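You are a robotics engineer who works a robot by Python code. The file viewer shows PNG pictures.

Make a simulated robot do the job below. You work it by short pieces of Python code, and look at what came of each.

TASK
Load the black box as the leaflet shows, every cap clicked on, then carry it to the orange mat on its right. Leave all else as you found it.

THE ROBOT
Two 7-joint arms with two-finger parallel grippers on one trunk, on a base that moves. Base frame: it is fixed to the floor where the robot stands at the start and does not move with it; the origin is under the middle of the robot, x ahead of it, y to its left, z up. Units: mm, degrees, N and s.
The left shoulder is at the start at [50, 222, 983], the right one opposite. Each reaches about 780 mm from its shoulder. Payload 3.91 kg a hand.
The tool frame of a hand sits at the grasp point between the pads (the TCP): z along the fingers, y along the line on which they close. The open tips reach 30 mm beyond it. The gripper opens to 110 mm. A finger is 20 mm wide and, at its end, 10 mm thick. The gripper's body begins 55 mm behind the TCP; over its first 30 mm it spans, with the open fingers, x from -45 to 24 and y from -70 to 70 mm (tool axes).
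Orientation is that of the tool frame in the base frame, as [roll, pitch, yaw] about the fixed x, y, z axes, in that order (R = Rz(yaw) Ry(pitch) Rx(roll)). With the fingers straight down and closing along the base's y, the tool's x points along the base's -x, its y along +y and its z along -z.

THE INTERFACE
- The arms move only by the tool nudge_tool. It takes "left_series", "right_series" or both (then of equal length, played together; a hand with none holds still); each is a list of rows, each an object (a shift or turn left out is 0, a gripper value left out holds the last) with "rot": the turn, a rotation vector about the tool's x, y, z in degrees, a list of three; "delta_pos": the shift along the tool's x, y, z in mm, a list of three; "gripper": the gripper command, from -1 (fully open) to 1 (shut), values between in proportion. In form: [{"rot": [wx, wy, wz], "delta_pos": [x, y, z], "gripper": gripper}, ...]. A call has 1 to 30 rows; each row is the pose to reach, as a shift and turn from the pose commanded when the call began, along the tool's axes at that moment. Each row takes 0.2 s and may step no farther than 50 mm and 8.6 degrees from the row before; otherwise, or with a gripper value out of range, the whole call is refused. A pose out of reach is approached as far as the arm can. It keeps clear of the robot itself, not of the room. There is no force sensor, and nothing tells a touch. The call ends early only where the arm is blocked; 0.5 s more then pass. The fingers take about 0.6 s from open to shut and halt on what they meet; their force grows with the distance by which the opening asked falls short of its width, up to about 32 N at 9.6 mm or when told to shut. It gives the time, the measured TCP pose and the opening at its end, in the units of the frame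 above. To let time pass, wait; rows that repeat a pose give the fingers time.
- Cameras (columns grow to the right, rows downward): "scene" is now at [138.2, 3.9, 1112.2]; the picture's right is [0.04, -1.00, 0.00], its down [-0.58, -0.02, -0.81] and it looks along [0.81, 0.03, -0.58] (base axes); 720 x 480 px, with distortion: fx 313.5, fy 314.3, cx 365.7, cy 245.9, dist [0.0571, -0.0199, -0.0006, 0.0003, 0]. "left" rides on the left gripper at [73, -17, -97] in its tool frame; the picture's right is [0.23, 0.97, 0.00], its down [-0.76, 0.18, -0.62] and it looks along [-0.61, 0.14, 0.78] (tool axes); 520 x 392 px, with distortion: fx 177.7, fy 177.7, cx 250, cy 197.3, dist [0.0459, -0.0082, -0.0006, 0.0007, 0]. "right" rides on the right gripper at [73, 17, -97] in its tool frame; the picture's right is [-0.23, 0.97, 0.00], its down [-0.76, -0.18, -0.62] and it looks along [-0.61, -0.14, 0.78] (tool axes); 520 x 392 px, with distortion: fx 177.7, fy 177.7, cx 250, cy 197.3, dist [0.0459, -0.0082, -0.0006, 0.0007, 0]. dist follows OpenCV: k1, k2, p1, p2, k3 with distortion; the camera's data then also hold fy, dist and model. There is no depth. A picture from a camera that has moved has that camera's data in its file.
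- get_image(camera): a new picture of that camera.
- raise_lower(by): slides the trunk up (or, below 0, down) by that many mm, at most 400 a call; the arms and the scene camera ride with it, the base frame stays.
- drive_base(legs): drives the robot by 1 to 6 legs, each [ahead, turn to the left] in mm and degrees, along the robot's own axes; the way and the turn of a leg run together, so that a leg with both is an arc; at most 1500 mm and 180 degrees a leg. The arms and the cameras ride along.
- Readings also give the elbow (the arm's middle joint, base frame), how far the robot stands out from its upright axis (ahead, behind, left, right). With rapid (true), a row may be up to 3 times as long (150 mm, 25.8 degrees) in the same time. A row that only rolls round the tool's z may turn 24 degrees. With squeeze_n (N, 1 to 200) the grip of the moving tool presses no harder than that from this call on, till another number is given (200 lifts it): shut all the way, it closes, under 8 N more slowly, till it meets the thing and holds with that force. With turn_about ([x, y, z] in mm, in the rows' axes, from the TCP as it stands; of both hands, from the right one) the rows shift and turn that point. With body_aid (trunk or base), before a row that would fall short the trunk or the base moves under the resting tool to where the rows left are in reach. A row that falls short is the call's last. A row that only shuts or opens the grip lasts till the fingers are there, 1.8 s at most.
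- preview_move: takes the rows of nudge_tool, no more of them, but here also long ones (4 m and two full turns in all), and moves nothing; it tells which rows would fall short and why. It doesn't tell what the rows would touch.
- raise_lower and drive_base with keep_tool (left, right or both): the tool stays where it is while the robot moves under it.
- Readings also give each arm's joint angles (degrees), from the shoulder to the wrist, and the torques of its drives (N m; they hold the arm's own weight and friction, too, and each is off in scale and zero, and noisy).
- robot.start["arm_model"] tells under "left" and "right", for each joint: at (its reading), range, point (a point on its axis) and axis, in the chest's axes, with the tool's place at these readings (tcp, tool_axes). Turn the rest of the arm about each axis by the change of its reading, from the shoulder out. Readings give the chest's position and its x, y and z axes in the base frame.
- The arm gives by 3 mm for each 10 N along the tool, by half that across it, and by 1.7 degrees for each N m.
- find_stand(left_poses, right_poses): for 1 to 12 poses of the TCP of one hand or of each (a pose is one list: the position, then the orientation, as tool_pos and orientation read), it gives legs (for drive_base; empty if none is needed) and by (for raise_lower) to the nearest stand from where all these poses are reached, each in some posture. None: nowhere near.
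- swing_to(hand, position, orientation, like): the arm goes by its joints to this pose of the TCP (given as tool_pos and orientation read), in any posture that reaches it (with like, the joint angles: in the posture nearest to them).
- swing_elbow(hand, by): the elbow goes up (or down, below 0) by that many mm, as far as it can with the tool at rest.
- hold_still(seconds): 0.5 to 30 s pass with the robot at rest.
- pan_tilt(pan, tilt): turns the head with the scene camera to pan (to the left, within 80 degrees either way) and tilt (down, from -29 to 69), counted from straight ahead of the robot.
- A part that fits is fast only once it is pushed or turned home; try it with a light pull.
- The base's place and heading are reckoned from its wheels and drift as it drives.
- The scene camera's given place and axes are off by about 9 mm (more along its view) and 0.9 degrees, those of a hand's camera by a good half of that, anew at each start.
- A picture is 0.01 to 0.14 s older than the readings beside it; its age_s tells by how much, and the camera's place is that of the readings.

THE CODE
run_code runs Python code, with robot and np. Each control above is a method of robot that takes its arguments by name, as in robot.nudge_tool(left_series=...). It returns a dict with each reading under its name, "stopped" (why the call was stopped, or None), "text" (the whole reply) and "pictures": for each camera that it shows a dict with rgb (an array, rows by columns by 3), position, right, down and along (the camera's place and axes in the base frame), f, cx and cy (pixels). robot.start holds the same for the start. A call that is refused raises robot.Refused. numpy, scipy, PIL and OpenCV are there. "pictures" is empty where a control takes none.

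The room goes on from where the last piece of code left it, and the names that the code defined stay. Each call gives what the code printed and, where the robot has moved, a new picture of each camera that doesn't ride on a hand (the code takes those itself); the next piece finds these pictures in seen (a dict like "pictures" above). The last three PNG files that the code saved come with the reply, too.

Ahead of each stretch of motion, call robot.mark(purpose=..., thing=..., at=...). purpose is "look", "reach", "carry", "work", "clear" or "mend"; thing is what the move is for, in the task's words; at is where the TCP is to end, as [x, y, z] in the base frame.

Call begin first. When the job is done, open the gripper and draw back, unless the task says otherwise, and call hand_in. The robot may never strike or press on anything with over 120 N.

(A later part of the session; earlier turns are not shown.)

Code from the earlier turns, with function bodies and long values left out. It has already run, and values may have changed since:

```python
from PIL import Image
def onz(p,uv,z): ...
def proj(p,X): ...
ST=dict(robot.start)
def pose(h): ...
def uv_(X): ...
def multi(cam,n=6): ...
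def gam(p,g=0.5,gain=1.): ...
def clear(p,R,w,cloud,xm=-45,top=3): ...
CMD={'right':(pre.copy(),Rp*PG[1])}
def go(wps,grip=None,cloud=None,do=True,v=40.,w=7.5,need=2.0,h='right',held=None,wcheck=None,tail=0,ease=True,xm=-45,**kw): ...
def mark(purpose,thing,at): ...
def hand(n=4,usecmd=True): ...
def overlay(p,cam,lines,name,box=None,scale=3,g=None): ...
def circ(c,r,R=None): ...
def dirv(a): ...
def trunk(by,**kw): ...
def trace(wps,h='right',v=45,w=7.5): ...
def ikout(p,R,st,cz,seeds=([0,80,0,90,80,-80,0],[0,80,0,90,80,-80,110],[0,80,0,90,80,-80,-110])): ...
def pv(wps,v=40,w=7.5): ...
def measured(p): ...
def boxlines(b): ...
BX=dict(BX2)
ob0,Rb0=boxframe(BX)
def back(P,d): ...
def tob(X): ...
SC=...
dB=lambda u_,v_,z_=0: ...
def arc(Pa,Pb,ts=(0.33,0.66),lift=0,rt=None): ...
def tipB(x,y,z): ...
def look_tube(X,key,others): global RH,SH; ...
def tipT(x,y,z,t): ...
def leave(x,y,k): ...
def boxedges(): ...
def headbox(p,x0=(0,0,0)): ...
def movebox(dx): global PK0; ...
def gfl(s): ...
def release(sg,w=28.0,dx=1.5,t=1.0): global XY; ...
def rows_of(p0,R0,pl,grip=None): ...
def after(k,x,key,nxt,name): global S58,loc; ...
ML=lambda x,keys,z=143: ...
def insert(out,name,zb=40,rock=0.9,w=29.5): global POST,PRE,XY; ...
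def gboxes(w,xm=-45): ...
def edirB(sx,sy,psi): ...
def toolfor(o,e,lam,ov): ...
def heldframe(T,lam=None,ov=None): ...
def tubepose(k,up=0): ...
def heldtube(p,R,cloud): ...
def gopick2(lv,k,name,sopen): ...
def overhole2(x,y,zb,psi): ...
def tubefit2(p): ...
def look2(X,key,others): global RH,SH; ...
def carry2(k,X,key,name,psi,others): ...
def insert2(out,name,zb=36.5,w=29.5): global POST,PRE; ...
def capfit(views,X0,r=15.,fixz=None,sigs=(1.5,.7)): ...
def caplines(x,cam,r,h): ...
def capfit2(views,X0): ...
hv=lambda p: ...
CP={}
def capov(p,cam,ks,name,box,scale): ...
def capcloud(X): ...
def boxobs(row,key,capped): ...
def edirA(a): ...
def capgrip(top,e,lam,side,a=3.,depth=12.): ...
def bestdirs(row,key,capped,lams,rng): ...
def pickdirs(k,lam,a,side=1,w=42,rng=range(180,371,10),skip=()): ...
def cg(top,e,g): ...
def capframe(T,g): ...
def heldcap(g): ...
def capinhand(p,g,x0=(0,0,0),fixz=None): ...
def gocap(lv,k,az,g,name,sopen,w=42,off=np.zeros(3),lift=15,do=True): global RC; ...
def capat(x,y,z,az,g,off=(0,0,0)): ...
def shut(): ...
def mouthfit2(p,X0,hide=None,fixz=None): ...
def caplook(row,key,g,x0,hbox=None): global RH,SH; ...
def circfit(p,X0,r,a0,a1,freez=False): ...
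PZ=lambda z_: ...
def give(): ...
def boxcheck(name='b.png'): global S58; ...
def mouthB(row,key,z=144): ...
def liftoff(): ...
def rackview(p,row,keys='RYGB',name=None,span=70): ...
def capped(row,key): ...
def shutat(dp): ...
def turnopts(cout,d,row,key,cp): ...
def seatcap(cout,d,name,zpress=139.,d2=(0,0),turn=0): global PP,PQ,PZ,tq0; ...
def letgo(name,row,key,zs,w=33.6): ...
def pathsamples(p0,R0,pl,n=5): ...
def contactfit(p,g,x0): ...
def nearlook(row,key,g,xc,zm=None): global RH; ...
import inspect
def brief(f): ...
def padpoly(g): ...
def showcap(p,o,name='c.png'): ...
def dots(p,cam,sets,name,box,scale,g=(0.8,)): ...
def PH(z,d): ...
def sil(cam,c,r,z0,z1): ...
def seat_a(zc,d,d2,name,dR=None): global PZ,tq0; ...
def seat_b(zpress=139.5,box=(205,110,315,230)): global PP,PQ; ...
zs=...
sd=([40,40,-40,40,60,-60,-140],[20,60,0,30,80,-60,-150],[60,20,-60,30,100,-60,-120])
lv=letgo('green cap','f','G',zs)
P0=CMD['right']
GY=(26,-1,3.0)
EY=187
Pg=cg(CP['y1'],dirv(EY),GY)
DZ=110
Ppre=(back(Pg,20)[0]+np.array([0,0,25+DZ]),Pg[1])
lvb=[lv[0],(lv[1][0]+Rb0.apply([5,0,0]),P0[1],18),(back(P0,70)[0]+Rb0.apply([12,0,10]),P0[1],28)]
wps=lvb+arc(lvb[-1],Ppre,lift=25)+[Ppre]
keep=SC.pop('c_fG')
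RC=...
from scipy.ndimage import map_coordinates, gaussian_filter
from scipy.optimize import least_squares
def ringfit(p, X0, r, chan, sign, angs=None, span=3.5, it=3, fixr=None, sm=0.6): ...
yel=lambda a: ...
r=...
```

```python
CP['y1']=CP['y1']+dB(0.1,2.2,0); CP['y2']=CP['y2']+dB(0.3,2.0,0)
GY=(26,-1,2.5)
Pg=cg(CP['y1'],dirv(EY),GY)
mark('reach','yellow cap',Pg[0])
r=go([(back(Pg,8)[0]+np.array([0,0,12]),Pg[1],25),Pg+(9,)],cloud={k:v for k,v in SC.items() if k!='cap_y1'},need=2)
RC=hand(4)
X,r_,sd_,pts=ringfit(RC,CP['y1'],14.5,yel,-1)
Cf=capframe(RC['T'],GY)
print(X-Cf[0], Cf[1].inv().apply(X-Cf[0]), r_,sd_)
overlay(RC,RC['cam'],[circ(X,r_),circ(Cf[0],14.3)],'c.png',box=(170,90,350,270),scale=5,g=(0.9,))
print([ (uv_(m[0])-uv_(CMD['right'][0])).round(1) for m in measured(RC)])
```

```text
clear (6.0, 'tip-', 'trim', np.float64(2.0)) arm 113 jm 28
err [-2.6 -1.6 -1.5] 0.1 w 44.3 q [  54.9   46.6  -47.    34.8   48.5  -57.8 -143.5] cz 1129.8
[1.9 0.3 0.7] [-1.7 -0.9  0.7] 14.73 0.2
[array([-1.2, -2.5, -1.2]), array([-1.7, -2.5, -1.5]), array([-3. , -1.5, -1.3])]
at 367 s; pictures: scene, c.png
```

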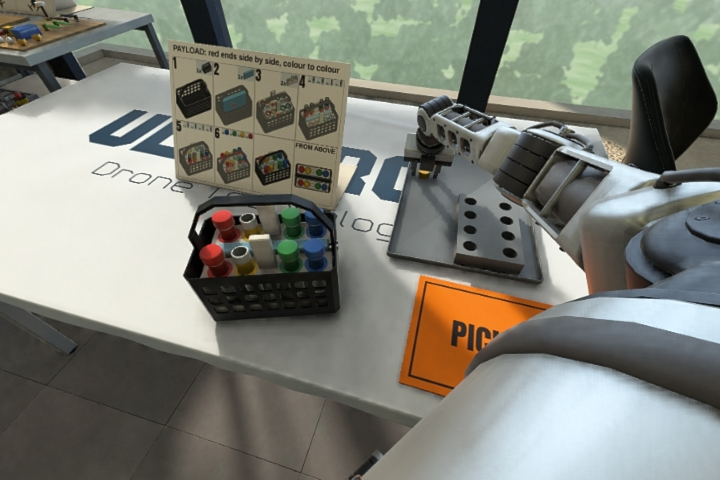

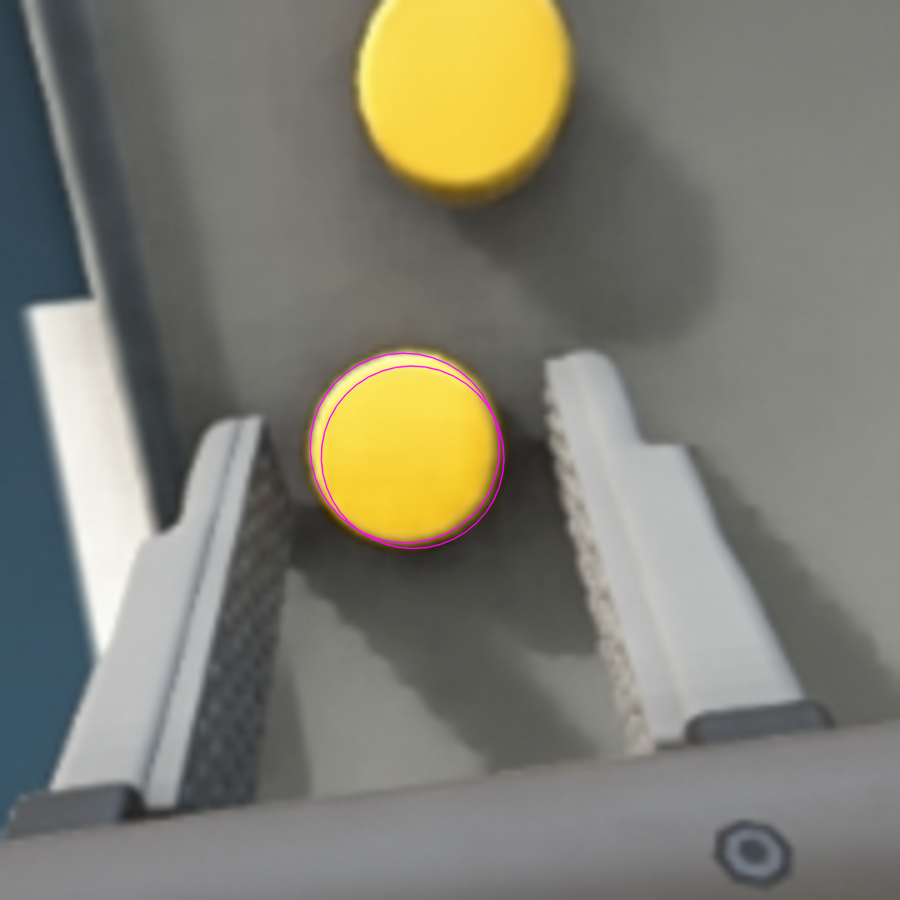

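```python
dp=np.array([1.9,0.3,0.0])
mark('reach','yellow cap',CMD['right'][0]+dp)
ok=shutat(dp); print(ok)
RC=hand(5)
X,r_,sd_,pts=ringfit(RC,CP['y1'],14.5,yel,-1,angs=list(range(-50,51,5))+list(range(130,231,5))) if False else ringfit(RC,CP['y1'],14.5,yel,-1)
Cf=capframe(RC['T'],GY)
offY=Cf[1].inv().apply(X-Cf[0]); print(offY,r_,sd_)
overlay(RC,RC['cam'],[circ(X,r_)],'c.png',box=(170,90,350,270),scale=5,g=(0.9,))
SC.pop('cap_y1',None); GH=GY
for az in (56,60,63,66,70):
  for z in (176.5,147.5):
    P=capat(35.5,33.2,z,az,GY,offY)
    print(az,z,clear(P[0],P[1],28.5 if z>150 else 33.6,SC), ikout(P[0],P[1],None,None,([80,5,-100,40,100,-100,0],)) )
```

```text
width 28.9 [-1.7 -0.8 -1.1]
True
[ 0.1 -0.3  0.5] 14.66 0.39
56 176.5 [(1.8, 'tip-', 'k1'), (3.7, 'fin+', 'handle'), (7.7, 'tip+', 'handle')] ([95, 5, -110, 39, 113, -108, 9], 7, [514, 457, 1151])
56 147.5 [(1.7, 'tip-', 'k1'), (2.7, 'tip-', 't_Y1'), (6.7, 'car+', 'handle')] ([92, 5, -108, 38, 109, -106, 9], 9, [513, 459, 1132])
60 176.5 [(2.8, 'fin+', 'handle'), (2.8, 'tip-', 'k1'), (7.0, 'tip+', 'handle')] ([96, 5, -111, 40, 112, -108, 6], 7, [512, 458, 1153])
60 147.5 [(2.7, 'tip-', 't_Y1'), (3.0, 'tip-', 'k1'), (4.5, 'car+', 'handle')] ([92, 5, -109, 39, 109, -106, 6], 9, [512, 459, 1134])
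63 176.5 [(2.1, 'fin+', 'handle'), (3.6, 'tip-', 'k1'), (6.6, 'tip+', 'handle')] ([96, 5, -111, 41, 111, -107, 4], 8, [512, 458, 1154])
63 147.5 [(2.5, 'tip-', 't_Y1'), (3.0, 'car+', 'handle'), (4.0, 'tip-', 'k1')] ([92, 4, -109, 40, 108, -106, 3], 9, [511, 460, 1136])
66 176.5 [(1.3, 'fin+', 'handle'), (4.3, 'tip-', 'k1'), (6.2, 'tip+', 'handle')] ([96, 5, -112, 42, 111, -107, 1], 8, [511, 458, 1156])
66 147.5 [(1.6, 'car+', 'handle'), (2.5, 'tip-', 't_Y1'), (3.6, 'fin+', 'handle')] ([93, 4, -110, 41, 107, -105, 1], 10, [511, 460, 1137])
70 176.5 [(0.3, 'fin+', 'handle'), (5.4, 'tip-', 'k1'), (5.8, 'tip+', 'handle')] ([97, 5, -112, 44, 110, -107, -1], 8, [511, 458, 1158])
70 147.5 [(0.3, 'car+', 'handle'), (1.9, 'fin+', 'handle'), (2.4, 'tip-', 't_Y1')] ([93, 4, -110, 43, 107, -105, -1], 10, [511, 460, 1139])
at 369 s; pictures: scene, c.png
```

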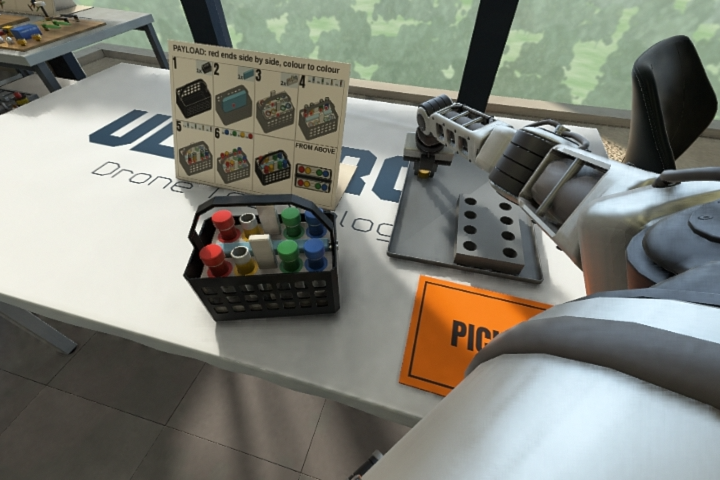

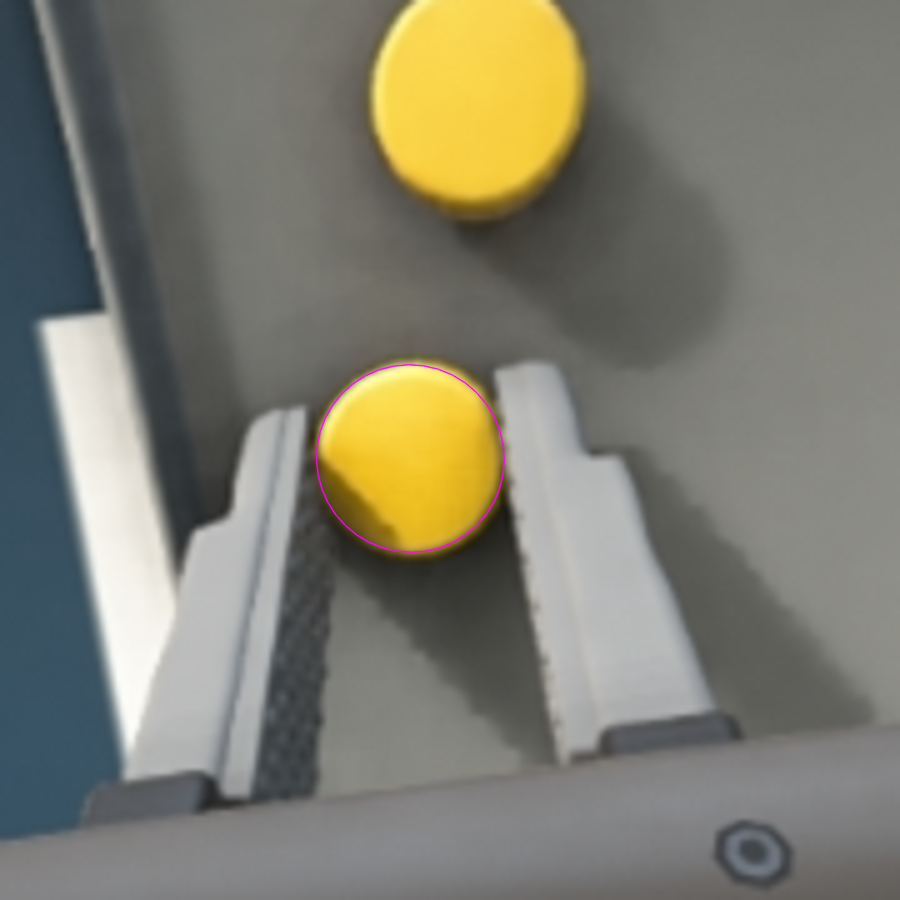

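```python
AZ=61
wps=liftoff()+[capat(235,-245,140,140,GY,offY),capat(150,-110,215,108,GY,offY),capat(92,10,222,74,GY,offY),capat(70,56,202,AZ,GY,offY)+(35,),capat(57,60,180,AZ,GY,offY)+(18,)]
r=go(wps,cloud=SC,held=heldcap(GY),v=45,w=8.2,need=4,do=False)
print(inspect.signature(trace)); trace(wps)
```

```text
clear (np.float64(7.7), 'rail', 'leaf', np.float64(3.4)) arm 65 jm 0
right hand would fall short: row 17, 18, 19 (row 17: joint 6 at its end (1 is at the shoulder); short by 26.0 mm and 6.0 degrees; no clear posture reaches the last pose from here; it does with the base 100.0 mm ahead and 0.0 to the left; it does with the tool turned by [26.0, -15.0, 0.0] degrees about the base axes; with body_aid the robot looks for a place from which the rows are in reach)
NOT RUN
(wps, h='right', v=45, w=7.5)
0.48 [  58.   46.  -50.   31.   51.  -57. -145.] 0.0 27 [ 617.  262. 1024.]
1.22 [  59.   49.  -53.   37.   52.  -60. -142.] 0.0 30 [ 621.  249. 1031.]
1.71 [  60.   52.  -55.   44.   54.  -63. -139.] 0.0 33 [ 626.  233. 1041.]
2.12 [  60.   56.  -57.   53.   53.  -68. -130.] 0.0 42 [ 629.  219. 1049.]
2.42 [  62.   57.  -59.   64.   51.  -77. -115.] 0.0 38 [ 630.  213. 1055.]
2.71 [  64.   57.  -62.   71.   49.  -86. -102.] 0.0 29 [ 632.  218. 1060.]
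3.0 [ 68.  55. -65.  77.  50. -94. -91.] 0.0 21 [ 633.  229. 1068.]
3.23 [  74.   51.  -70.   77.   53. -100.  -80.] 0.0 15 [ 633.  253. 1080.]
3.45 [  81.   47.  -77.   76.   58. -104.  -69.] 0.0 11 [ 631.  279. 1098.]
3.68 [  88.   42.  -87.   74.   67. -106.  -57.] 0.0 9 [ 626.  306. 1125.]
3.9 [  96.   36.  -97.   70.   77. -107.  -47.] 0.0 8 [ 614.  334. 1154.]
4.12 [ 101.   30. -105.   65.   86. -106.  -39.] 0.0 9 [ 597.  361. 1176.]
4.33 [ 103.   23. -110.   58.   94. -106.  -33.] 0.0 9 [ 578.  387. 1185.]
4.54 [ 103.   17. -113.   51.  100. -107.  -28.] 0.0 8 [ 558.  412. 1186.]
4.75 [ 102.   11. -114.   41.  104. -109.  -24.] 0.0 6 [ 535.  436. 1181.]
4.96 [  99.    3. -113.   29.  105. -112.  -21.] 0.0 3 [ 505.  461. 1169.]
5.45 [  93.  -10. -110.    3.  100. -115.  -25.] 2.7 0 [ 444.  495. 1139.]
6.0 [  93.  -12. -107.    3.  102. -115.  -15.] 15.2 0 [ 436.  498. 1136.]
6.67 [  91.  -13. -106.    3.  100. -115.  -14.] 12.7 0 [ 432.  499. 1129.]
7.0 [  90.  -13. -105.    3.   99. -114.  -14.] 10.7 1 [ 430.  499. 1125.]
at 369 s; pictures: scene
```

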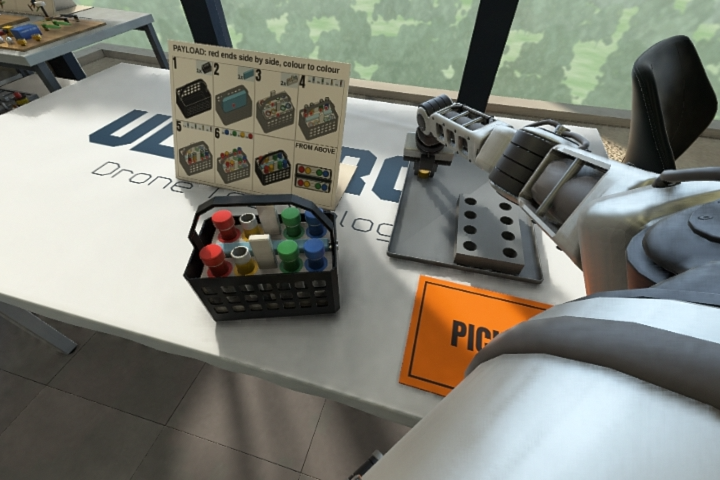

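```python
from PIL import ImageDraw
T0=RC['T']
def sim(P,X):  # where world points X would show in the present picture if the hand were at P
    Xt=P[1].inv().apply(X-P[0]); return proj(RC['cam'],T0[0]+T0[1].apply(Xt))
cands=[(100,-20,215,90),(75,10,205,75),(62,22,195,66),(52,30,186,61),(50,42,180,64),(44,44,178,66),(36,33,176,61),(36,33,165,61)]
box=(150,60,390,260); sc=2
ims=[]
for c in cands:
    P=capat(*c,GY,offY)
    im=Image.fromarray(gam(RC,0.9)).crop(box).resize(((box[2]-box[0])*sc,(box[3]-box[1])*sc),Image.BICUBIC); dr=ImageDraw.Draw(im)
    for X,col in ((circ(ob0+Rb0.apply([35.5,33.2,144]),12),(255,0,255)),(circ(ob0+Rb0.apply([35.5,71,148]),14.3),(255,0,0)),(circ(ob0+Rb0.apply([35.5,-34,148]),14.3),(0,200,0)),(circ(ob0+Rb0.apply([35.5,0,173]),8),(255,255,255)),(circ(ob0+Rb0.apply([-37,33.2,144]),12),(0,0,255))):
        q=(sim(P,X)-box[:2])*sc; dr.line([tuple(x) for x in q],fill=col,width=1)
    o_=ikout(P[0],P[1],None,None,([80,5,-100,40,100,-100,0],))
    dr.text((3,3),str(c),fill=(0,0,0))
    print(c,clear(P[0],P[1],28.9,SC)[:2],o_ and o_[:2]); ims.append(np.array(im))
Image.fromarray(np.vstack([np.hstack(ims[:3]),np.hstack(ims[3:6]),np.hstack(ims[6:]+[ims[0]*0])])).save('a.png')
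```

```text
(100, -20, 215, 90) [(45.2, 'tip+', 'k1'), (62.0, 'fin+', 'k1')] ([103, 13, -116, 50, 104, -105, -26], 10)
(75, 10, 205, 75) [(24.9, 'tip+', 'k1'), (38.8, 'tip+', 'handle')] ([99, 6, -114, 39, 108, -109, -14], 6)
(62, 22, 195, 66) [(19.3, 'tip+', 'k1'), (27.0, 'tip+', 'handle')] ([97, 4, -112, 34, 109, -110, -5], 5)
(52, 30, 186, 61) [(17.3, 'tip+', 'k1'), (17.8, 'fin+', 'handle')] ([96, 3, -110, 33, 110, -110, 0], 5)
(50, 42, 180, 64) [(15.1, 'fin+', 'handle'), (18.2, 'tip+', 'handle')] ([94, -1, -109, 28, 107, -111, -4], 4)
(44, 44, 178, 66) [(8.6, 'fin+', 'handle'), (12.1, 'tip+', 'handle')] ([94, 0, -110, 31, 108, -110, -4], 5)
(36, 33, 176, 61) [(2.9, 'fin+', 'handle'), (3.1, 'tip-', 'k1')] ([96, 5, -111, 40, 112, -108, 5], 7)
(36, 33, 165, 61) [(3.4, 'tip-', 'k1'), (5.0, 'fin+', 'handle')] ([94, 5, -110, 40, 110, -107, 5], 8)
at 369 s; pictures: a.png
```

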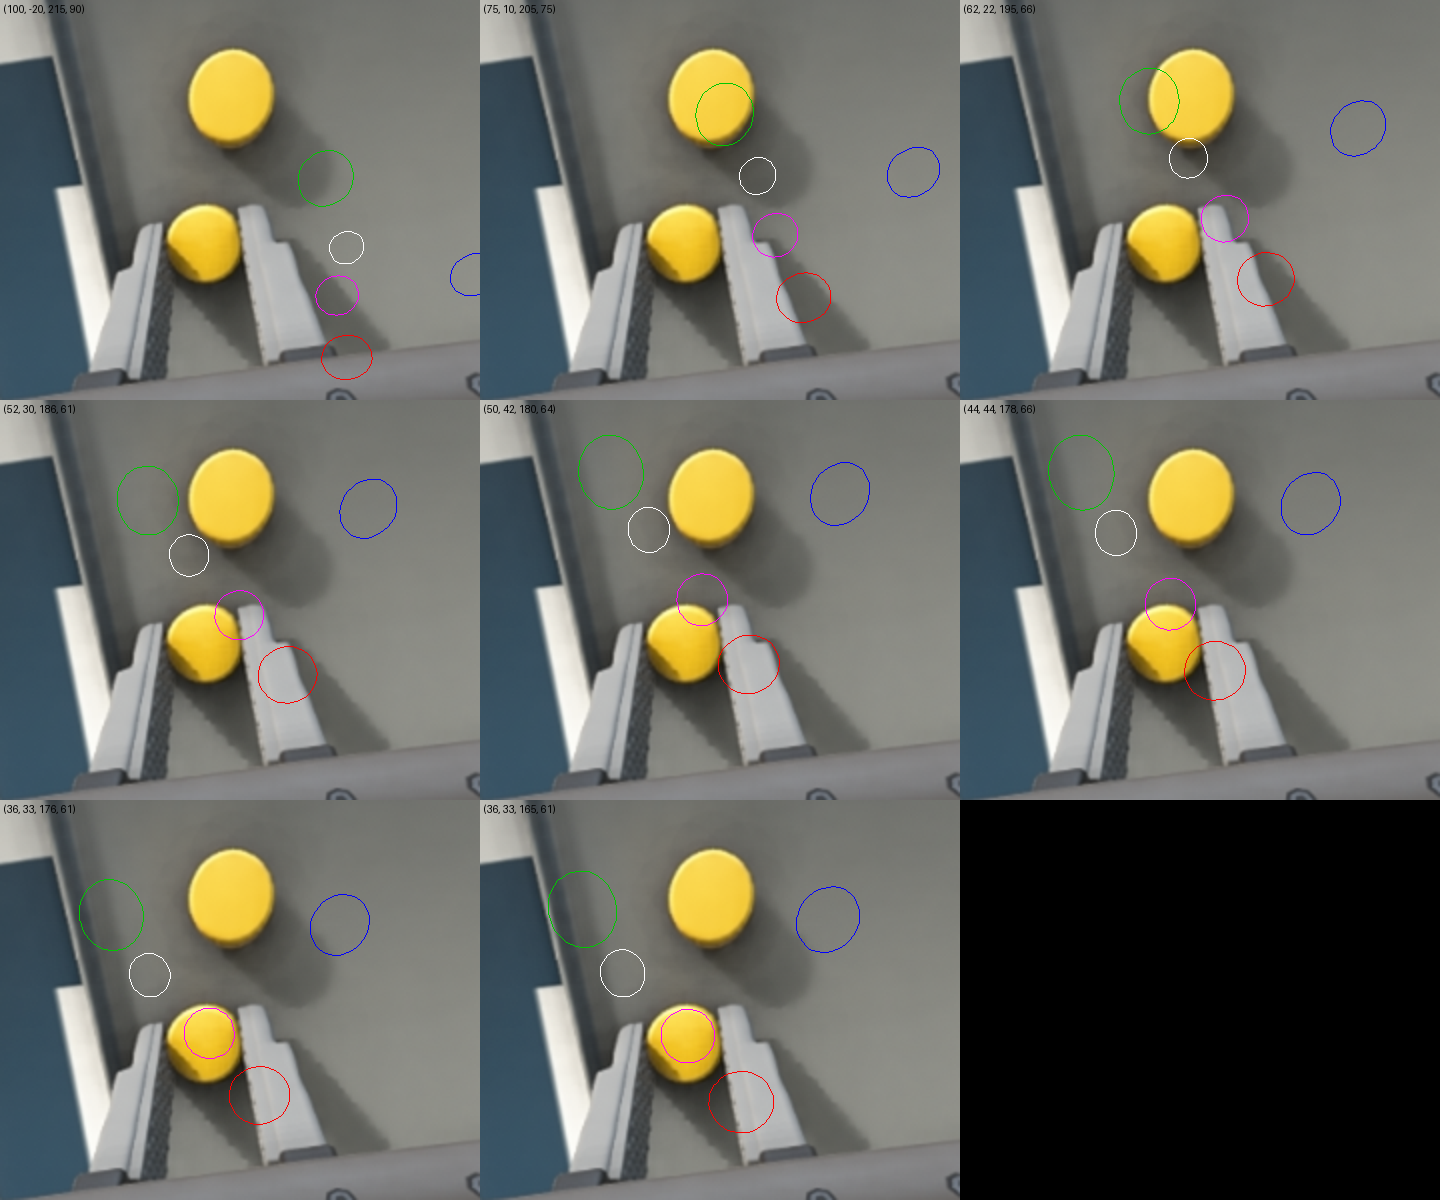

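```python
wps=liftoff()+[capat(215,-270,135,145,GY,offY),capat(120,-130,222,112,GY,offY),capat(78,-15,218,78,GY,offY),capat(60,28,198,65,GY,offY)+(30,),capat(48,42,180,63,GY,offY)+(14,)]
r=go(wps,cloud=SC,held=heldcap(GY),v=45,w=8.2,need=4,do=False)
trace(wps)
P=capat(36,33,165,61,GY,offY)
pv(wps[2:]+[P]) if False else None
```

```text
clear (np.float64(8.3), 'cap', 'k1', np.float64(6.18)) arm 92 jm 2
rows 19 every row is in reach
0.49 [  58.   46.  -50.   31.   51.  -57. -145.] 0.0 27 [ 617.  262. 1024.]
1.24 [  58.   49.  -53.   37.   52.  -60. -142.] 0.0 30 [ 621.  248. 1031.]
1.74 [  60.   52.  -55.   44.   54.  -63. -139.] 0.0 33 [ 626.  232. 1041.]
2.15 [  59.   57.  -57.   56.   53.  -69. -129.] 0.0 43 [ 629.  211. 1050.]
2.46 [  59.   61.  -59.   70.   52.  -77. -114.] 0.0 38 [ 630.  193. 1057.]
2.77 [  61.   63.  -60.   80.   51.  -85. -102.] 0.0 30 [ 631.  186. 1063.]
3.05 [ 64.  62. -63.  87.  52. -93. -90.] 0.0 22 [ 633.  192. 1070.]
3.28 [  71.   58.  -68.   89.   54. -101.  -79.] 0.0 14 [ 636.  217. 1080.]
3.5 [  80.   54.  -77.   88.   60. -106.  -66.] 0.0 9 [ 637.  245. 1100.]
3.72 [  90.   48.  -88.   87.   69. -108.  -54.] 0.0 7 [ 634.  274. 1131.]
3.95 [ 100.   42. -100.   84.   81. -107.  -42.] 0.0 8 [ 623.  305. 1168.]
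4.16 [ 105.   35. -109.   78.   90. -105.  -34.] 0.0 10 [ 608.  333. 1191.]
4.38 [ 107.   29. -113.   72.   97. -104.  -28.] 0.0 11 [ 592.  360. 1201.]
4.6 [ 107.   23. -115.   65.  102. -104.  -22.] 0.0 11 [ 575.  386. 1202.]
4.81 [ 105.   17. -116.   57.  107. -106.  -17.] 0.0 9 [ 557.  409. 1198.]
5.07 [ 103.   11. -116.   48.  110. -108.  -13.] 0.0 7 [ 537.  432. 1189.]
5.64 [ 100.    6. -114.   39.  111. -109.   -8.] 0.0 6 [ 517.  452. 1172.]
6.19 [  97.    1. -113.   31.  110. -110.   -5.] 0.0 5 [ 498.  467. 1156.]
6.73 [  95.   -0. -111.   29.  109. -110.   -4.] 0.0 5 [ 492.  472. 1148.]
7.0 [  94.   -1. -110.   29.  109. -110.   -3.] 0.0 5 [ 489.  474. 1144.]
at 369 s; pictures: scene
```

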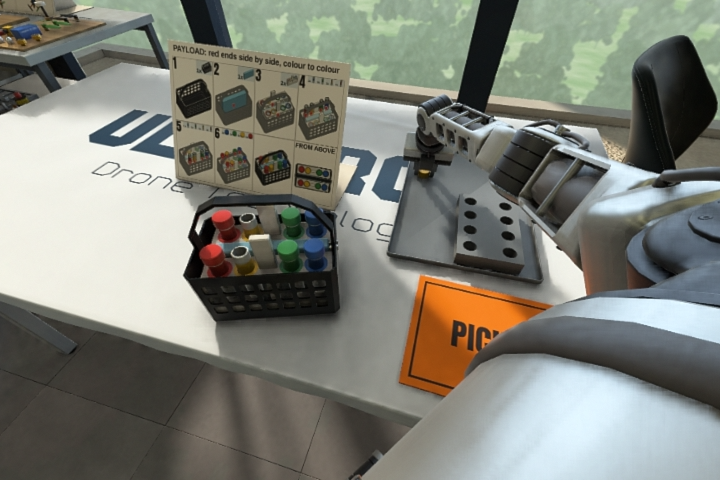

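```python
mark('carry','yellow cap',capat(36,33,165,61,GY,offY)[0])
r=go(wps,cloud=SC,held=heldcap(GY),v=45,w=8.2,need=4)
RA=hand(6)
def bp(x,y,z): return ob0+Rb0.apply([x,y,z])
overlay(RA,RA['cam'],[circ(bp(35.5,33.2,144),12),circ(bp(35.5,-34,148),14.3),circ(bp(-37,33.2,144),12),circ(bp(-37,-34,148),14.3)]+list(boxlines(BX)),'a.png',box=(150,30,420,260),scale=4,g=(0.9,))
print([ Rb0.inv().apply(m[0]-CMD['right'][0]).round(1) for m in measured(RA)])
```

```text
clear (np.float64(8.3), 'cap', 'k1', np.float64(6.18)) arm 92 jm 2
err [ 0.9 -0.3 -1.9] 0.4 w 28.9 q [  91.2    1.9  -98.2   32.7   97.7 -112.3   -0.1] cz 1130.9
[array([-0.5, -1. , -1.2]), array([ 0.9, -0.3, -1.9]), array([-2. , -0.2, -2.2])]
at 373 s; pictures: scene, a.png
```

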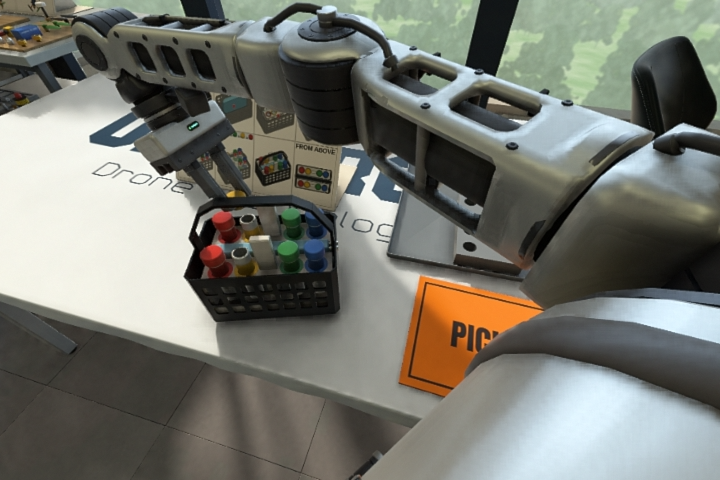

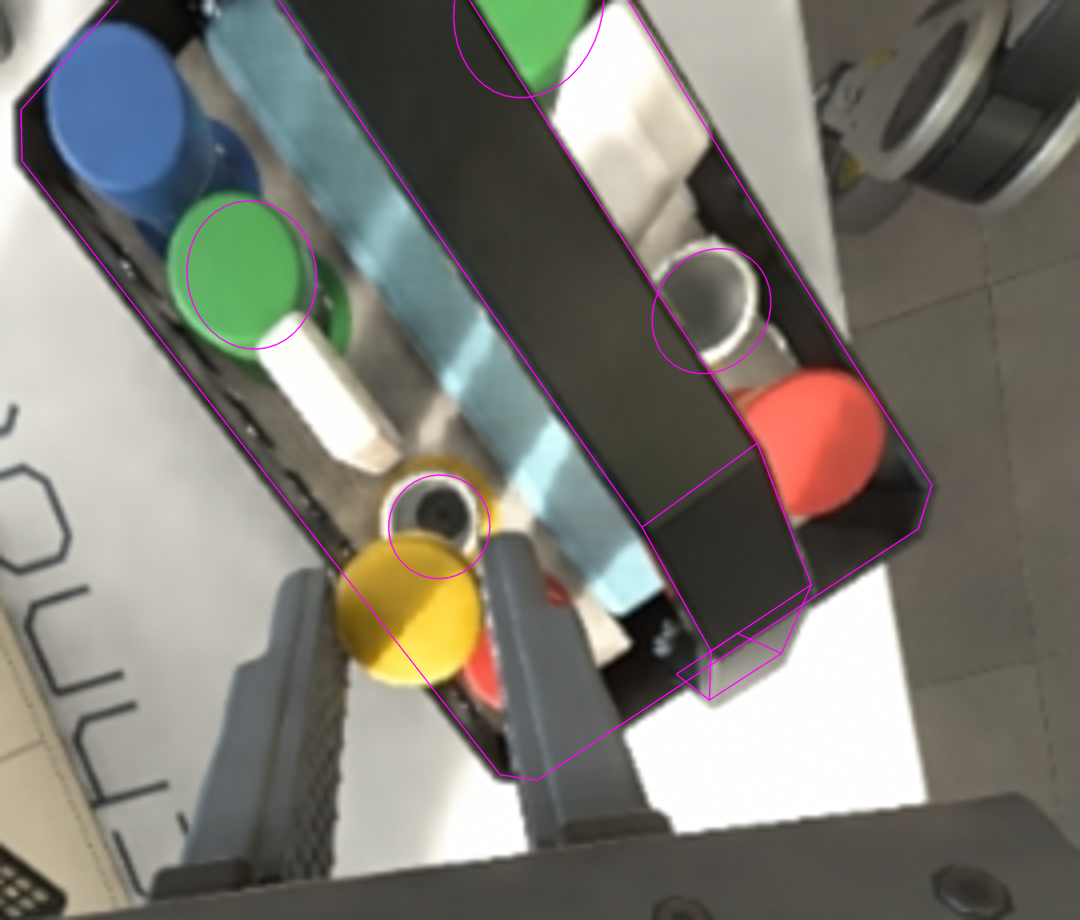

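```python
lum=lambda a:a.mean(2)
def angsB(a0,a1,st=6): return np.arange(a0,a1+.1,st)+BX['yaw']
# held cap
def capfit(p,g,off):
    Cf=capframe(p['T'],g); X0=Cf[0]+Cf[1].apply(off)
    e=Cf[1].apply([1,0,0]); ae=np.degrees(np.arctan2(e[1],e[0]))
    ys=lambda a:(a[...,0]+a[...,1])/2-a[...,2]
    X,r,sd_,pts=ringfit(p,X0,14.5,ys,-1,span=2.5)
    return X,Cf[1].inv().apply(X-Cf[0]),r,sd_,pts
Xc,oc,rc,sd_,pc=capfit(RA,GY,offY); print('cap',tob(Xc),oc,rc,sd_)
vis=angsB(150,350)
Mi,ri,s1,pi_=ringfit(RA,bp(37.5,32.5,143.5),9.8,lum,+1,angs=vis,span=2.0)
blue=lambda a:a[...,2]
Mo,ro,s2,po=ringfit(RA,bp(37.5,32.5,143.5),12,blue,-1,angs=vis,span=2.0)
print('mouth',tob(Mi),ri,s1,tob(Mo),ro,s2)
gr=lambda a:a[...,1]-0.5*(a[...,0]+a[...,2])
Gf,rg,s3,pg=ringfit(RA,bp(38.5,-33,148),14.3,lambda a:a[...,1],-1,angs=angsB(130,400),span=3)
print('green',tob(Gf),rg,s3)
def marks(p,sets,name,box,scale,g=(0.9,)): dots(p,p['cam'],sets,name,box,scale,g)
marks(RA,[(pc,(255,0,255)),(pi_,(255,0,0)),(po,(0,0,255)),(pg,(255,255,0))],'a.png',(180,65,300,215),7)
```

```text
cap [ 48.3  42.3 179.2] [ 0.7 -0.3  0.5] 14.48 0.4
mouth [ 36.3  30.8 143.5] 9.39 0.09 [ 36.6  31.  143.5] 11.86 0.15
green [ 38.1 -37.4 148. ] 14.46 0.23
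at 373 s; pictures: a.png
```

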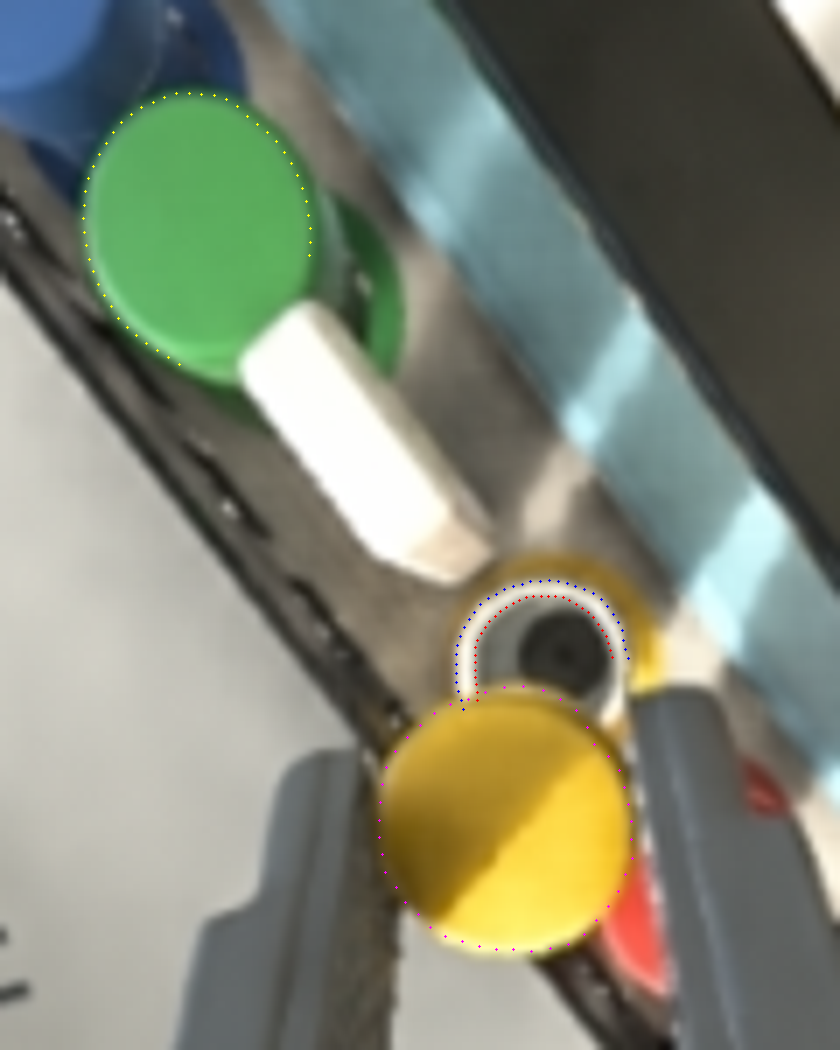

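```python
px=np.array([[240,365],[310,300],[452,482],[375,555]])/7+[180,65]-0.5
post=np.array([onz(RA['cam'],q,750.9+173) for q in px]); print(tob(post[0]),tob(post[1]),tob(post[2]),tob(post[3]))
K=np.array([tob(x) for x in SC['k1']]); K=K[K[:,2]>150]; print(K.min(0),K.max(0))
pb=np.array([tob(x) for x in post]); x0,y0=pb.min(0)[:2]; x1,y1=pb.max(0)[:2]
pp=np.array([bp(x,y,z) for x in np.linspace(x0,x1,5) for y in np.linspace(y0,y1,14) for z in np.arange(120,174,2.5)])
SL={'handle':SC['handle'],'post':pp,'c_fR':SC['c_fR'],'rim':SC['rim']}
d=tob(0.5*(Mi+Mo))[:2]-np.array([48.1,42.0]); print(d)
for az in (54,57,60,63,66):
    print(az,[clear(*capat(48+d[0],42+d[1],z,az,GY,offY),w_,SL)[0] for z,w_ in ((170,28.9),(160,28.9),(147.5,28.9),(147.5,34))])
```

```text
[ 41.5 -14.3 173. ] [ 31.4 -14.3 173. ] [ 30.7   9.3 173. ] [ 42.2  10.  173. ]
[ 32.8 -14.7 152.8] [ 41.8  13.3 173.2]
[-11.6 -11.1]
54 [(2.2, 'tip-', 'post'), (2.2, 'tip-', 'post'), (2.2, 'tip-', 'post'), (2.2, 'tip-', 'post')]
57 [(3.0, 'tip-', 'post'), (3.0, 'tip-', 'post'), (3.0, 'tip-', 'post'), (3.0, 'tip-', 'post')]
60 [(3.9, 'tip-', 'post'), (3.9, 'tip-', 'post'), (3.9, 'tip-', 'post'), (4.0, 'tip-', 'post')]
63 [(4.1, 'fin+', 'handle'), (4.7, 'tip-', 'post'), (4.7, 'tip-', 'post'), (3.0, 'car+', 'handle')]
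66 [(3.1, 'fin+', 'handle'), (4.9, 'fin+', 'handle'), (3.7, 'car+', 'handle'), (1.6, 'car+', 'handle')]
at 373 s; pictures: none, as the robot has not moved
```

```python
AZ=62; tx,ty=48+d[0],42+d[1]
mark('work','yellow cap',capat(tx,ty,147.5,AZ,GY,offY)[0])
r=go([capat(tx+3,ty+3,173,AZ,GY,offY)+(9,),capat(tx,ty,166,AZ,GY,offY)+(6,)],cloud=SL,need=2.5)
RB_=hand(6)
Xc2,oc2,rc,sd_,pc=capfit(RB_,GY,offY)
Gf2,rg2,s3,pg=ringfit(RB_,Gf,14.4,lambda a:a[...,1],-1,angs=angsB(130,400),span=3)
print('cap',tob(Xc2),oc2,'green',tob(Gf2),rg2,s3,'moved',tob(Gf2)-tob(Gf))
px2=proj(RB_['cam'],post)
marks(RB_,[(pc,(255,0,255)),(pg,(255,255,0)),(post+(Gf2-Gf),(255,0,0))],'a.png',(170,65,300,215),7)
print([ Rb0.inv().apply(m[0]-CMD['right'][0]).round(1) for m in measured(RB_)])
```

```text
clear (4.5, 'tip-', 'post', np.float64(2.0)) arm 109 jm 4
err [-1.7 -0.5 -2.5] 0.1 w 28.9 q [  90.     7.2  -97.2   43.5   98.3 -110.9    7.2] cz 1130.9
cap [ 36.6  31.2 164.9] [ 1.1 -0.6  0.5] green [ 37.9 -37.3 148. ] 14.41 0.27 moved [-0.2  0.2  0. ]
[array([-0.1, -1.3, -1.9]), array([-1.7, -0.5, -2.5]), array([-2.1, -0.2, -2.3])]
at 374 s; pictures: scene, a.png
```

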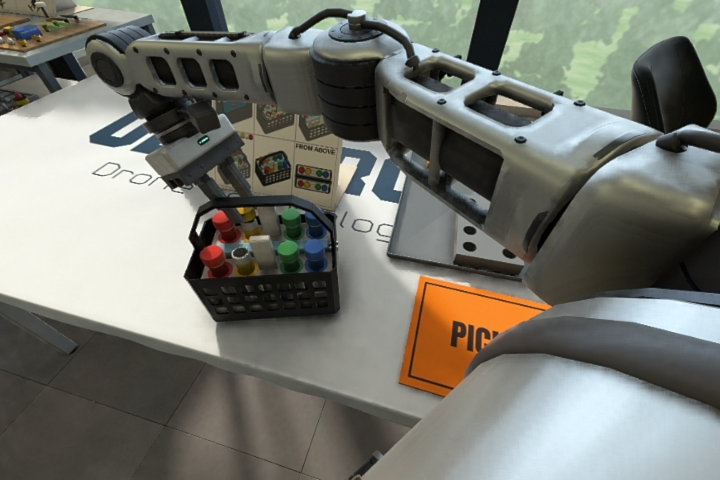

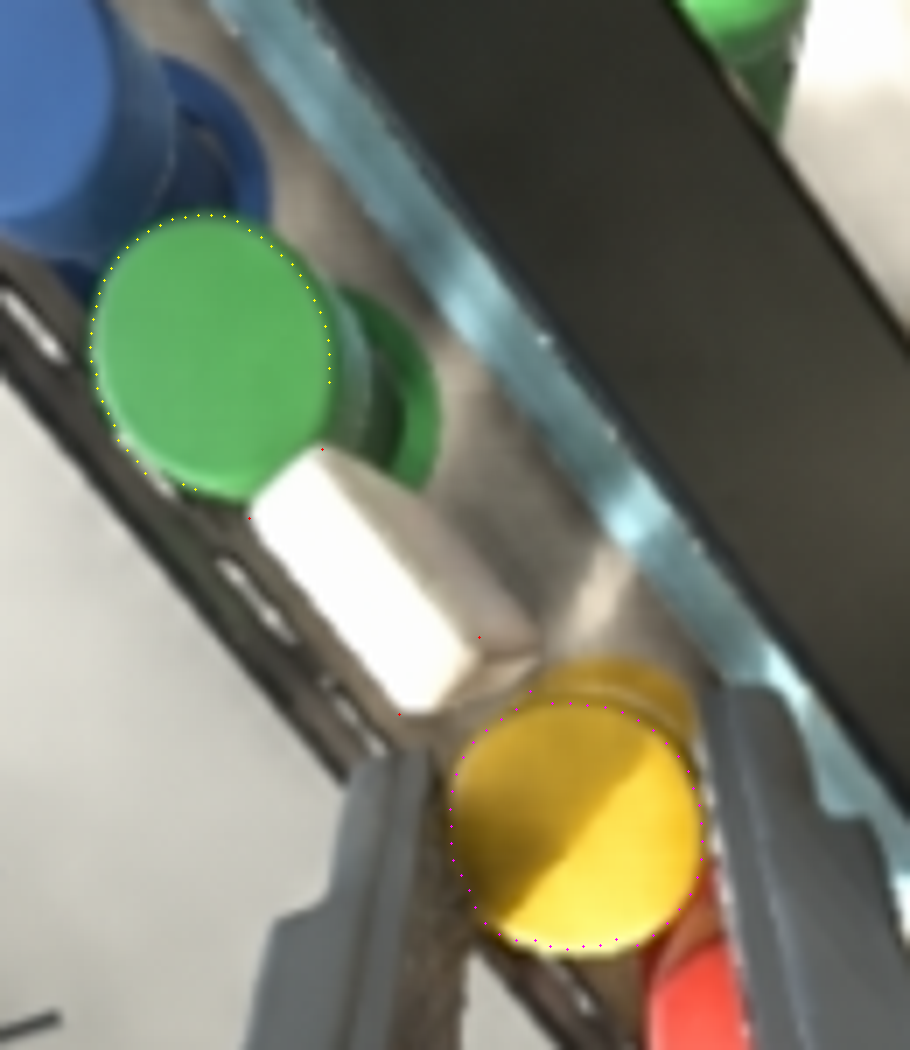

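```python
def seat_c(zpress=139.5,box=(225,190,275,245)):
    global PP,PQ,SP,SQ
    go([PZ(149)+(4,),PZ(zpress)+(4,)])
    e=give(); zs=zpress+e[2]; print('cap top at',round(zs,1)); PP=hand(3); SP=multi('scene',5)
    go([PZ(zs+6.5)+(6,)]); PQ=hand(3); SQ=multi('scene',5)
    w=box[2]-box[0]; h=box[3]-box[1]
    im=np.hstack([np.array(Image.fromarray(gam(p,0.8)).crop(box).resize((w*11,h*11),Image.BICUBIC)) for p in (SP,SQ)])
    Image.fromarray(im).save('a.png')
    return zs
e=seat_a(164.9,(0,0.3),(0.8,0),'yellow cap')
if e[2]<1.5:
    zs=seat_c()
else:
    print('BLOCKED?')
```

```text
err [-1.7 -0.2 -0.6] 0.2 w 28.9 q [  88.8    6.7  -97.4   42.5   97.6 -110.     6.5] cz 1130.8
   give [-1.6 -0.1 -1.3] F [-0.1  0.5 -0.3] w 28.9
err [-1.7 -0.2  5. ] 0.4 w 28.9 q [  87.9    5.8  -97.4   40.5   96.9 -109.8    5.6] cz 1131.7
   give [-1.4  0.3  5.9] F [ 0.3 -0.9 14. ] w 28.9
cap top at 145.4
err [-1.6  1.1 -1.6] 0.2 w 28.9 q [  88.5    6.5  -96.9   42.    96.9 -110.1    6.3] cz 1131.2
at 378 s; pictures: scene, a.png
```

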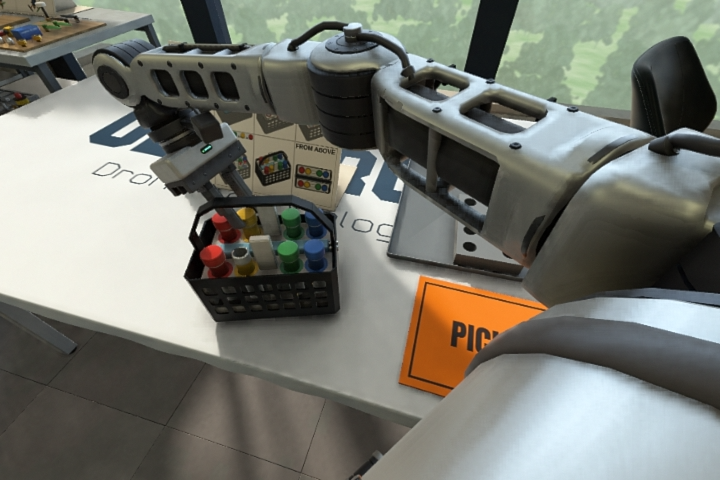

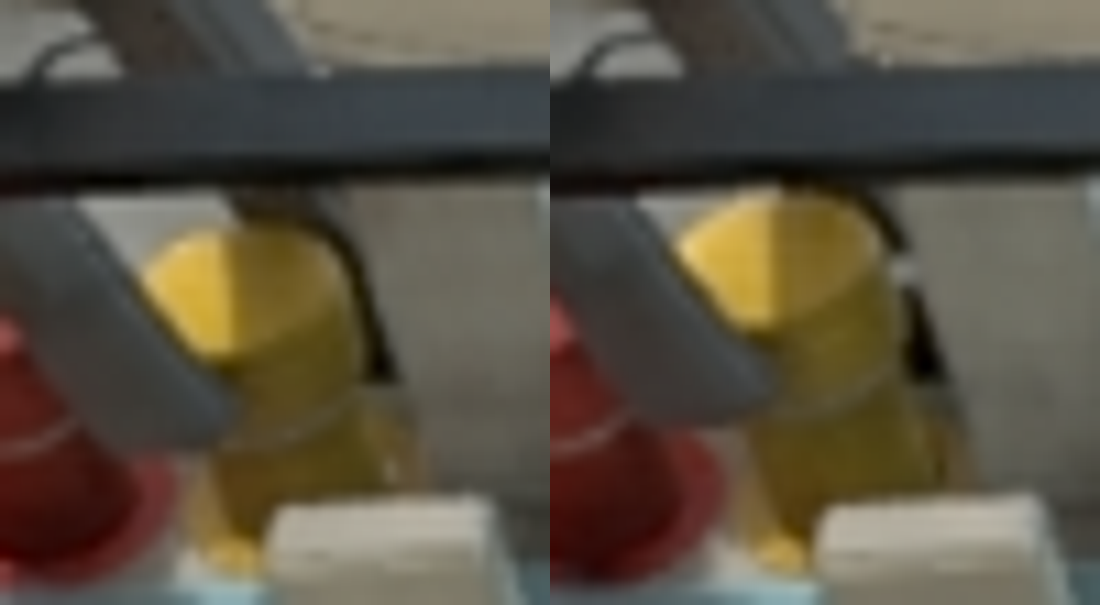

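```python
cout=(None,None,None,np.array([0.4,-0.3,0.5]))
lv=letgo('yellow cap','f','Y',zs)
P0=CMD['right']
SC['post1']=pp
def rel(P,dx,dy,dz): return (P[0]+Rb0.apply([dx,dy,dz]),P[1])
GZ=(35,-1,4.0); EZ=186
for cz in (1090,1070,1050,1030):
  for e_ in (178,186):
    Pg=cg(CP['y2'],dirv(e_),GZ); print(cz,e_,ikout(Pg[0],Pg[1],None,cz,sd))
Pg=cg(CP['y2'],dirv(EZ),GZ)
DZ=70
Ppre=(back(Pg,20)[0]+np.array([0,0,20+DZ]),Pg[1])
lvb=[rel(P0,1.5,1.5,14)+(10,),rel(P0,10,2,32)+(14,),rel(P0,24,-4,50)+(22,),capat(85,-25,220,80,GY),capat(130,-140,215,114,GY),capat(235,-280,160,148,(31,-1,3))]
wps=lvb+[Ppre]
SCx={k:v for k,v in SC.items() if k not in('c_fY','k1')}
r=go(wps,grip=lambda s:None if s<4.0 else 44,cloud=SCx,v=45,w=8.2,need=1.5,do=False)
```

```text
err [-0.4  0.4 -0.1] 0.2 w 28.9 q [  88.     6.3  -96.9   41.6   96.6 -109.7    6.1] cz 1131.3
width 33.9
1090 178 None
1090 186 ([65, 43, -52, 19, 48, -48, -150], 17, [619, 283, 1004])
1070 178 ([67, 41, -47, 18, 38, -53, -141], 16, [618, 296, 993])
1070 186 ([65, 47, -54, 26, 48, -51, -147], 24, [624, 267, 989])
1050 178 ([67, 44, -49, 25, 39, -57, -139], 23, [623, 281, 976])
1050 186 ([74, 51, -81, 31, 67, -50, -141], 29, [632, 254, 996])
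1030 178 ([68, 46, -50, 29, 39, -60, -138], 27, [626, 272, 961])
1030 186 ([76, 53, -82, 34, 66, -52, -141], 31, [635, 247, 986])
clear (4.7, 'tip+', 't_Y1', np.float64(0.33)) arm 94 jm 4
rows 20 every row is in reach
at 379 s; pictures: scene
```

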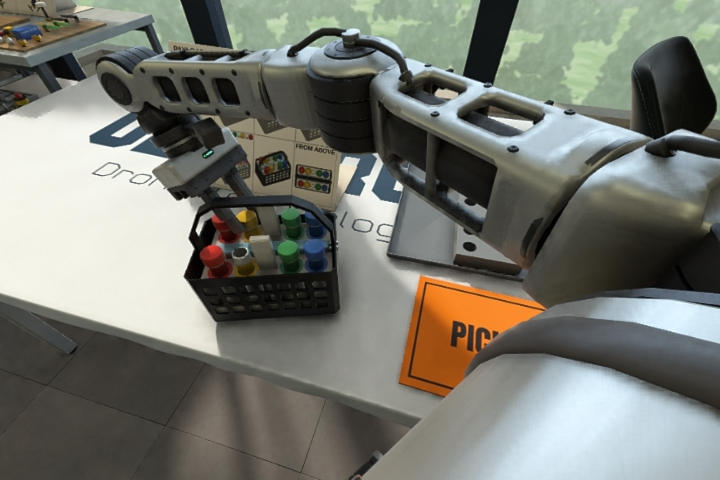

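```python
mark('reach','yellow cap',Pg[0])
r=go(wps,grip=lambda s:None if s<4.0 else 44,cloud=SCx,v=45,w=8.2,need=1.5,squeeze_n=200)
if r:
    trunk(-DZ)
    RC=hand(4)
    X,r_,sd_,pts=ringfit(RC,CP['y2'],14.5,yel,-1)
    print(uv_(X)-uv_(CP['y2']),r_,sd_,ST['chest position'])
    overlay(RC,RC['cam'],[circ(X,r_)],'c.png',box=(130,50,400,300),scale=3,g=(0.9,))
```

```text
clear (4.7, 'tip+', 't_Y1', np.float64(0.33)) arm 94 jm 4
err [ 0.4 -1.5 -1.7] 0.1 w 43.8 q [  89.7   56.8 -113.    43.6   80.9  -47.3 -131.9] cz 1127.9
trunk -67.10000000000014 err [-0.5 -0.4 -0.4]
[ 0.4 -0.5  0. ] 14.51 0.15 [240.2, 220.0, 1060.8]
at 385 s; pictures: scene, c.png
```

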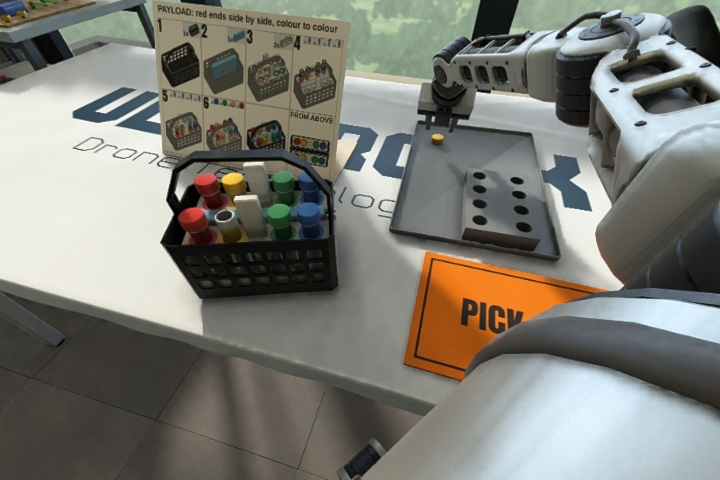

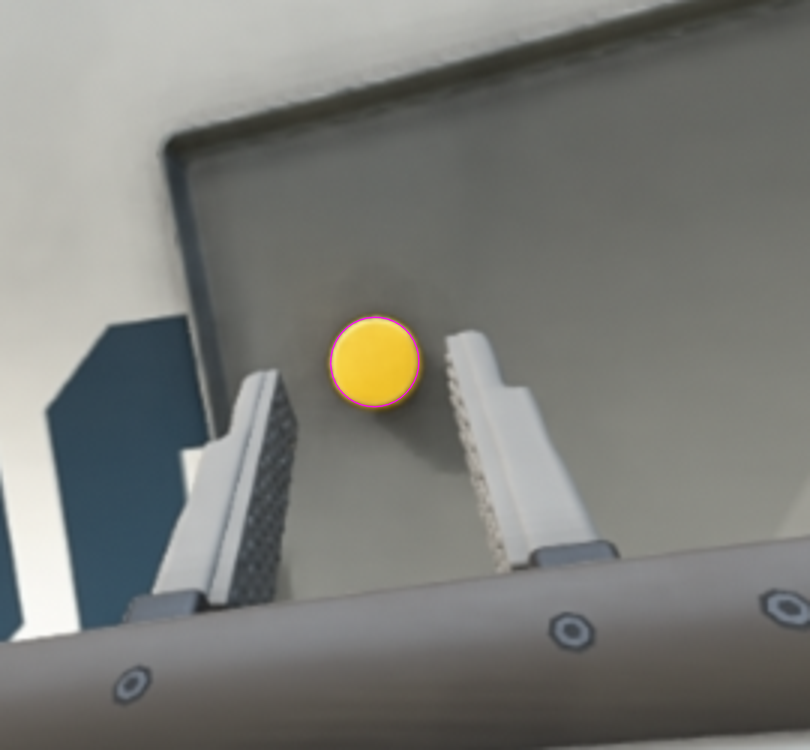

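```python
CP['y2']=X.copy()
Mn,rn,s1,pn=ringfit(RA,bp(-35,30,143.5),9.5,lum,+1,angs=angsB(80,280),span=3)
print(tob(Mn),rn,s1)
K=np.array([tob(x) for x in SC['k2']]); K=K[K[:,2]>150]; print(K.min(0),K.max(0))
K=np.array([tob(x) for x in SC['c_nR']]); print(K.min(0),K.max(0))
marks(RA,[(pn,(255,0,0)),(SC['k2'][np.array([tob(x)[2] for x in SC['k2']])>172],(0,0,255))],'a.png',(270,0,400,170),6)
mx,my=tob(Mn)[:2]
SCn={k:v for k,v in SC.items() if k not in('t_Y2','k1')}
for a in (2.5,4):
  for az in (108,112,116,120):
    g=(35,-1,a)
    print(a,az,[clear(*capat(mx,my,z,az,g),w_,SCn)[0] for z,w_ in ((176,28.9),(164,28.9),(147,28.9),(147,34))])
```

```text
[-36.2  30.1 143.5] 9.68 0.06
[-42.5 -14.8 152.8] [-33.5  13.2 173.2]
[-52.6  56.5 133. ] [-22.6  86.5 148. ]
2.5 108 [(2.4, 'fin-', 'handle'), (4.5, 'fin-', 'handle'), (4.6, 'car-', 'handle'), (2.4, 'car-', 'handle')]
2.5 112 [(3.5, 'fin-', 'handle'), (3.9, 'tip+', 'k2'), (4.0, 'tip+', 'k2'), (4.9, 'car-', 'handle')]
2.5 116 [(4.2, 'tip+', 'k2'), (2.7, 'tip+', 'k2'), (2.9, 'tip+', 'k2'), (4.7, 'tip+', 'k2')]
2.5 120 [(3.4, 'tip+', 'k2'), (1.5, 'tip+', 'k2'), (1.8, 'tip+', 'k2'), (3.6, 'tip+', 'k2')]
4 108 [(2.0, 'fin-', 'handle'), (4.2, 'fin-', 'handle'), (4.1, 'car-', 'handle'), (1.8, 'car-', 'handle')]
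4 112 [(3.1, 'fin-', 'handle'), (3.0, 'tip+', 'k2'), (3.2, 'tip+', 'k2'), (4.2, 'car-', 'handle')]
4 116 [(3.5, 'tip+', 'k2'), (1.8, 'tip+', 'k2'), (2.1, 'tip+', 'k2'), (4.2, 'tip+', 'k2')]
4 120 [(2.7, 'tip+', 'k2'), (0.6, 'tip+', 'k2'), (0.9, 'tip+', 'k2'), (3.2, 'tip+', 'k2')]
at 385 s; pictures: a.png
```

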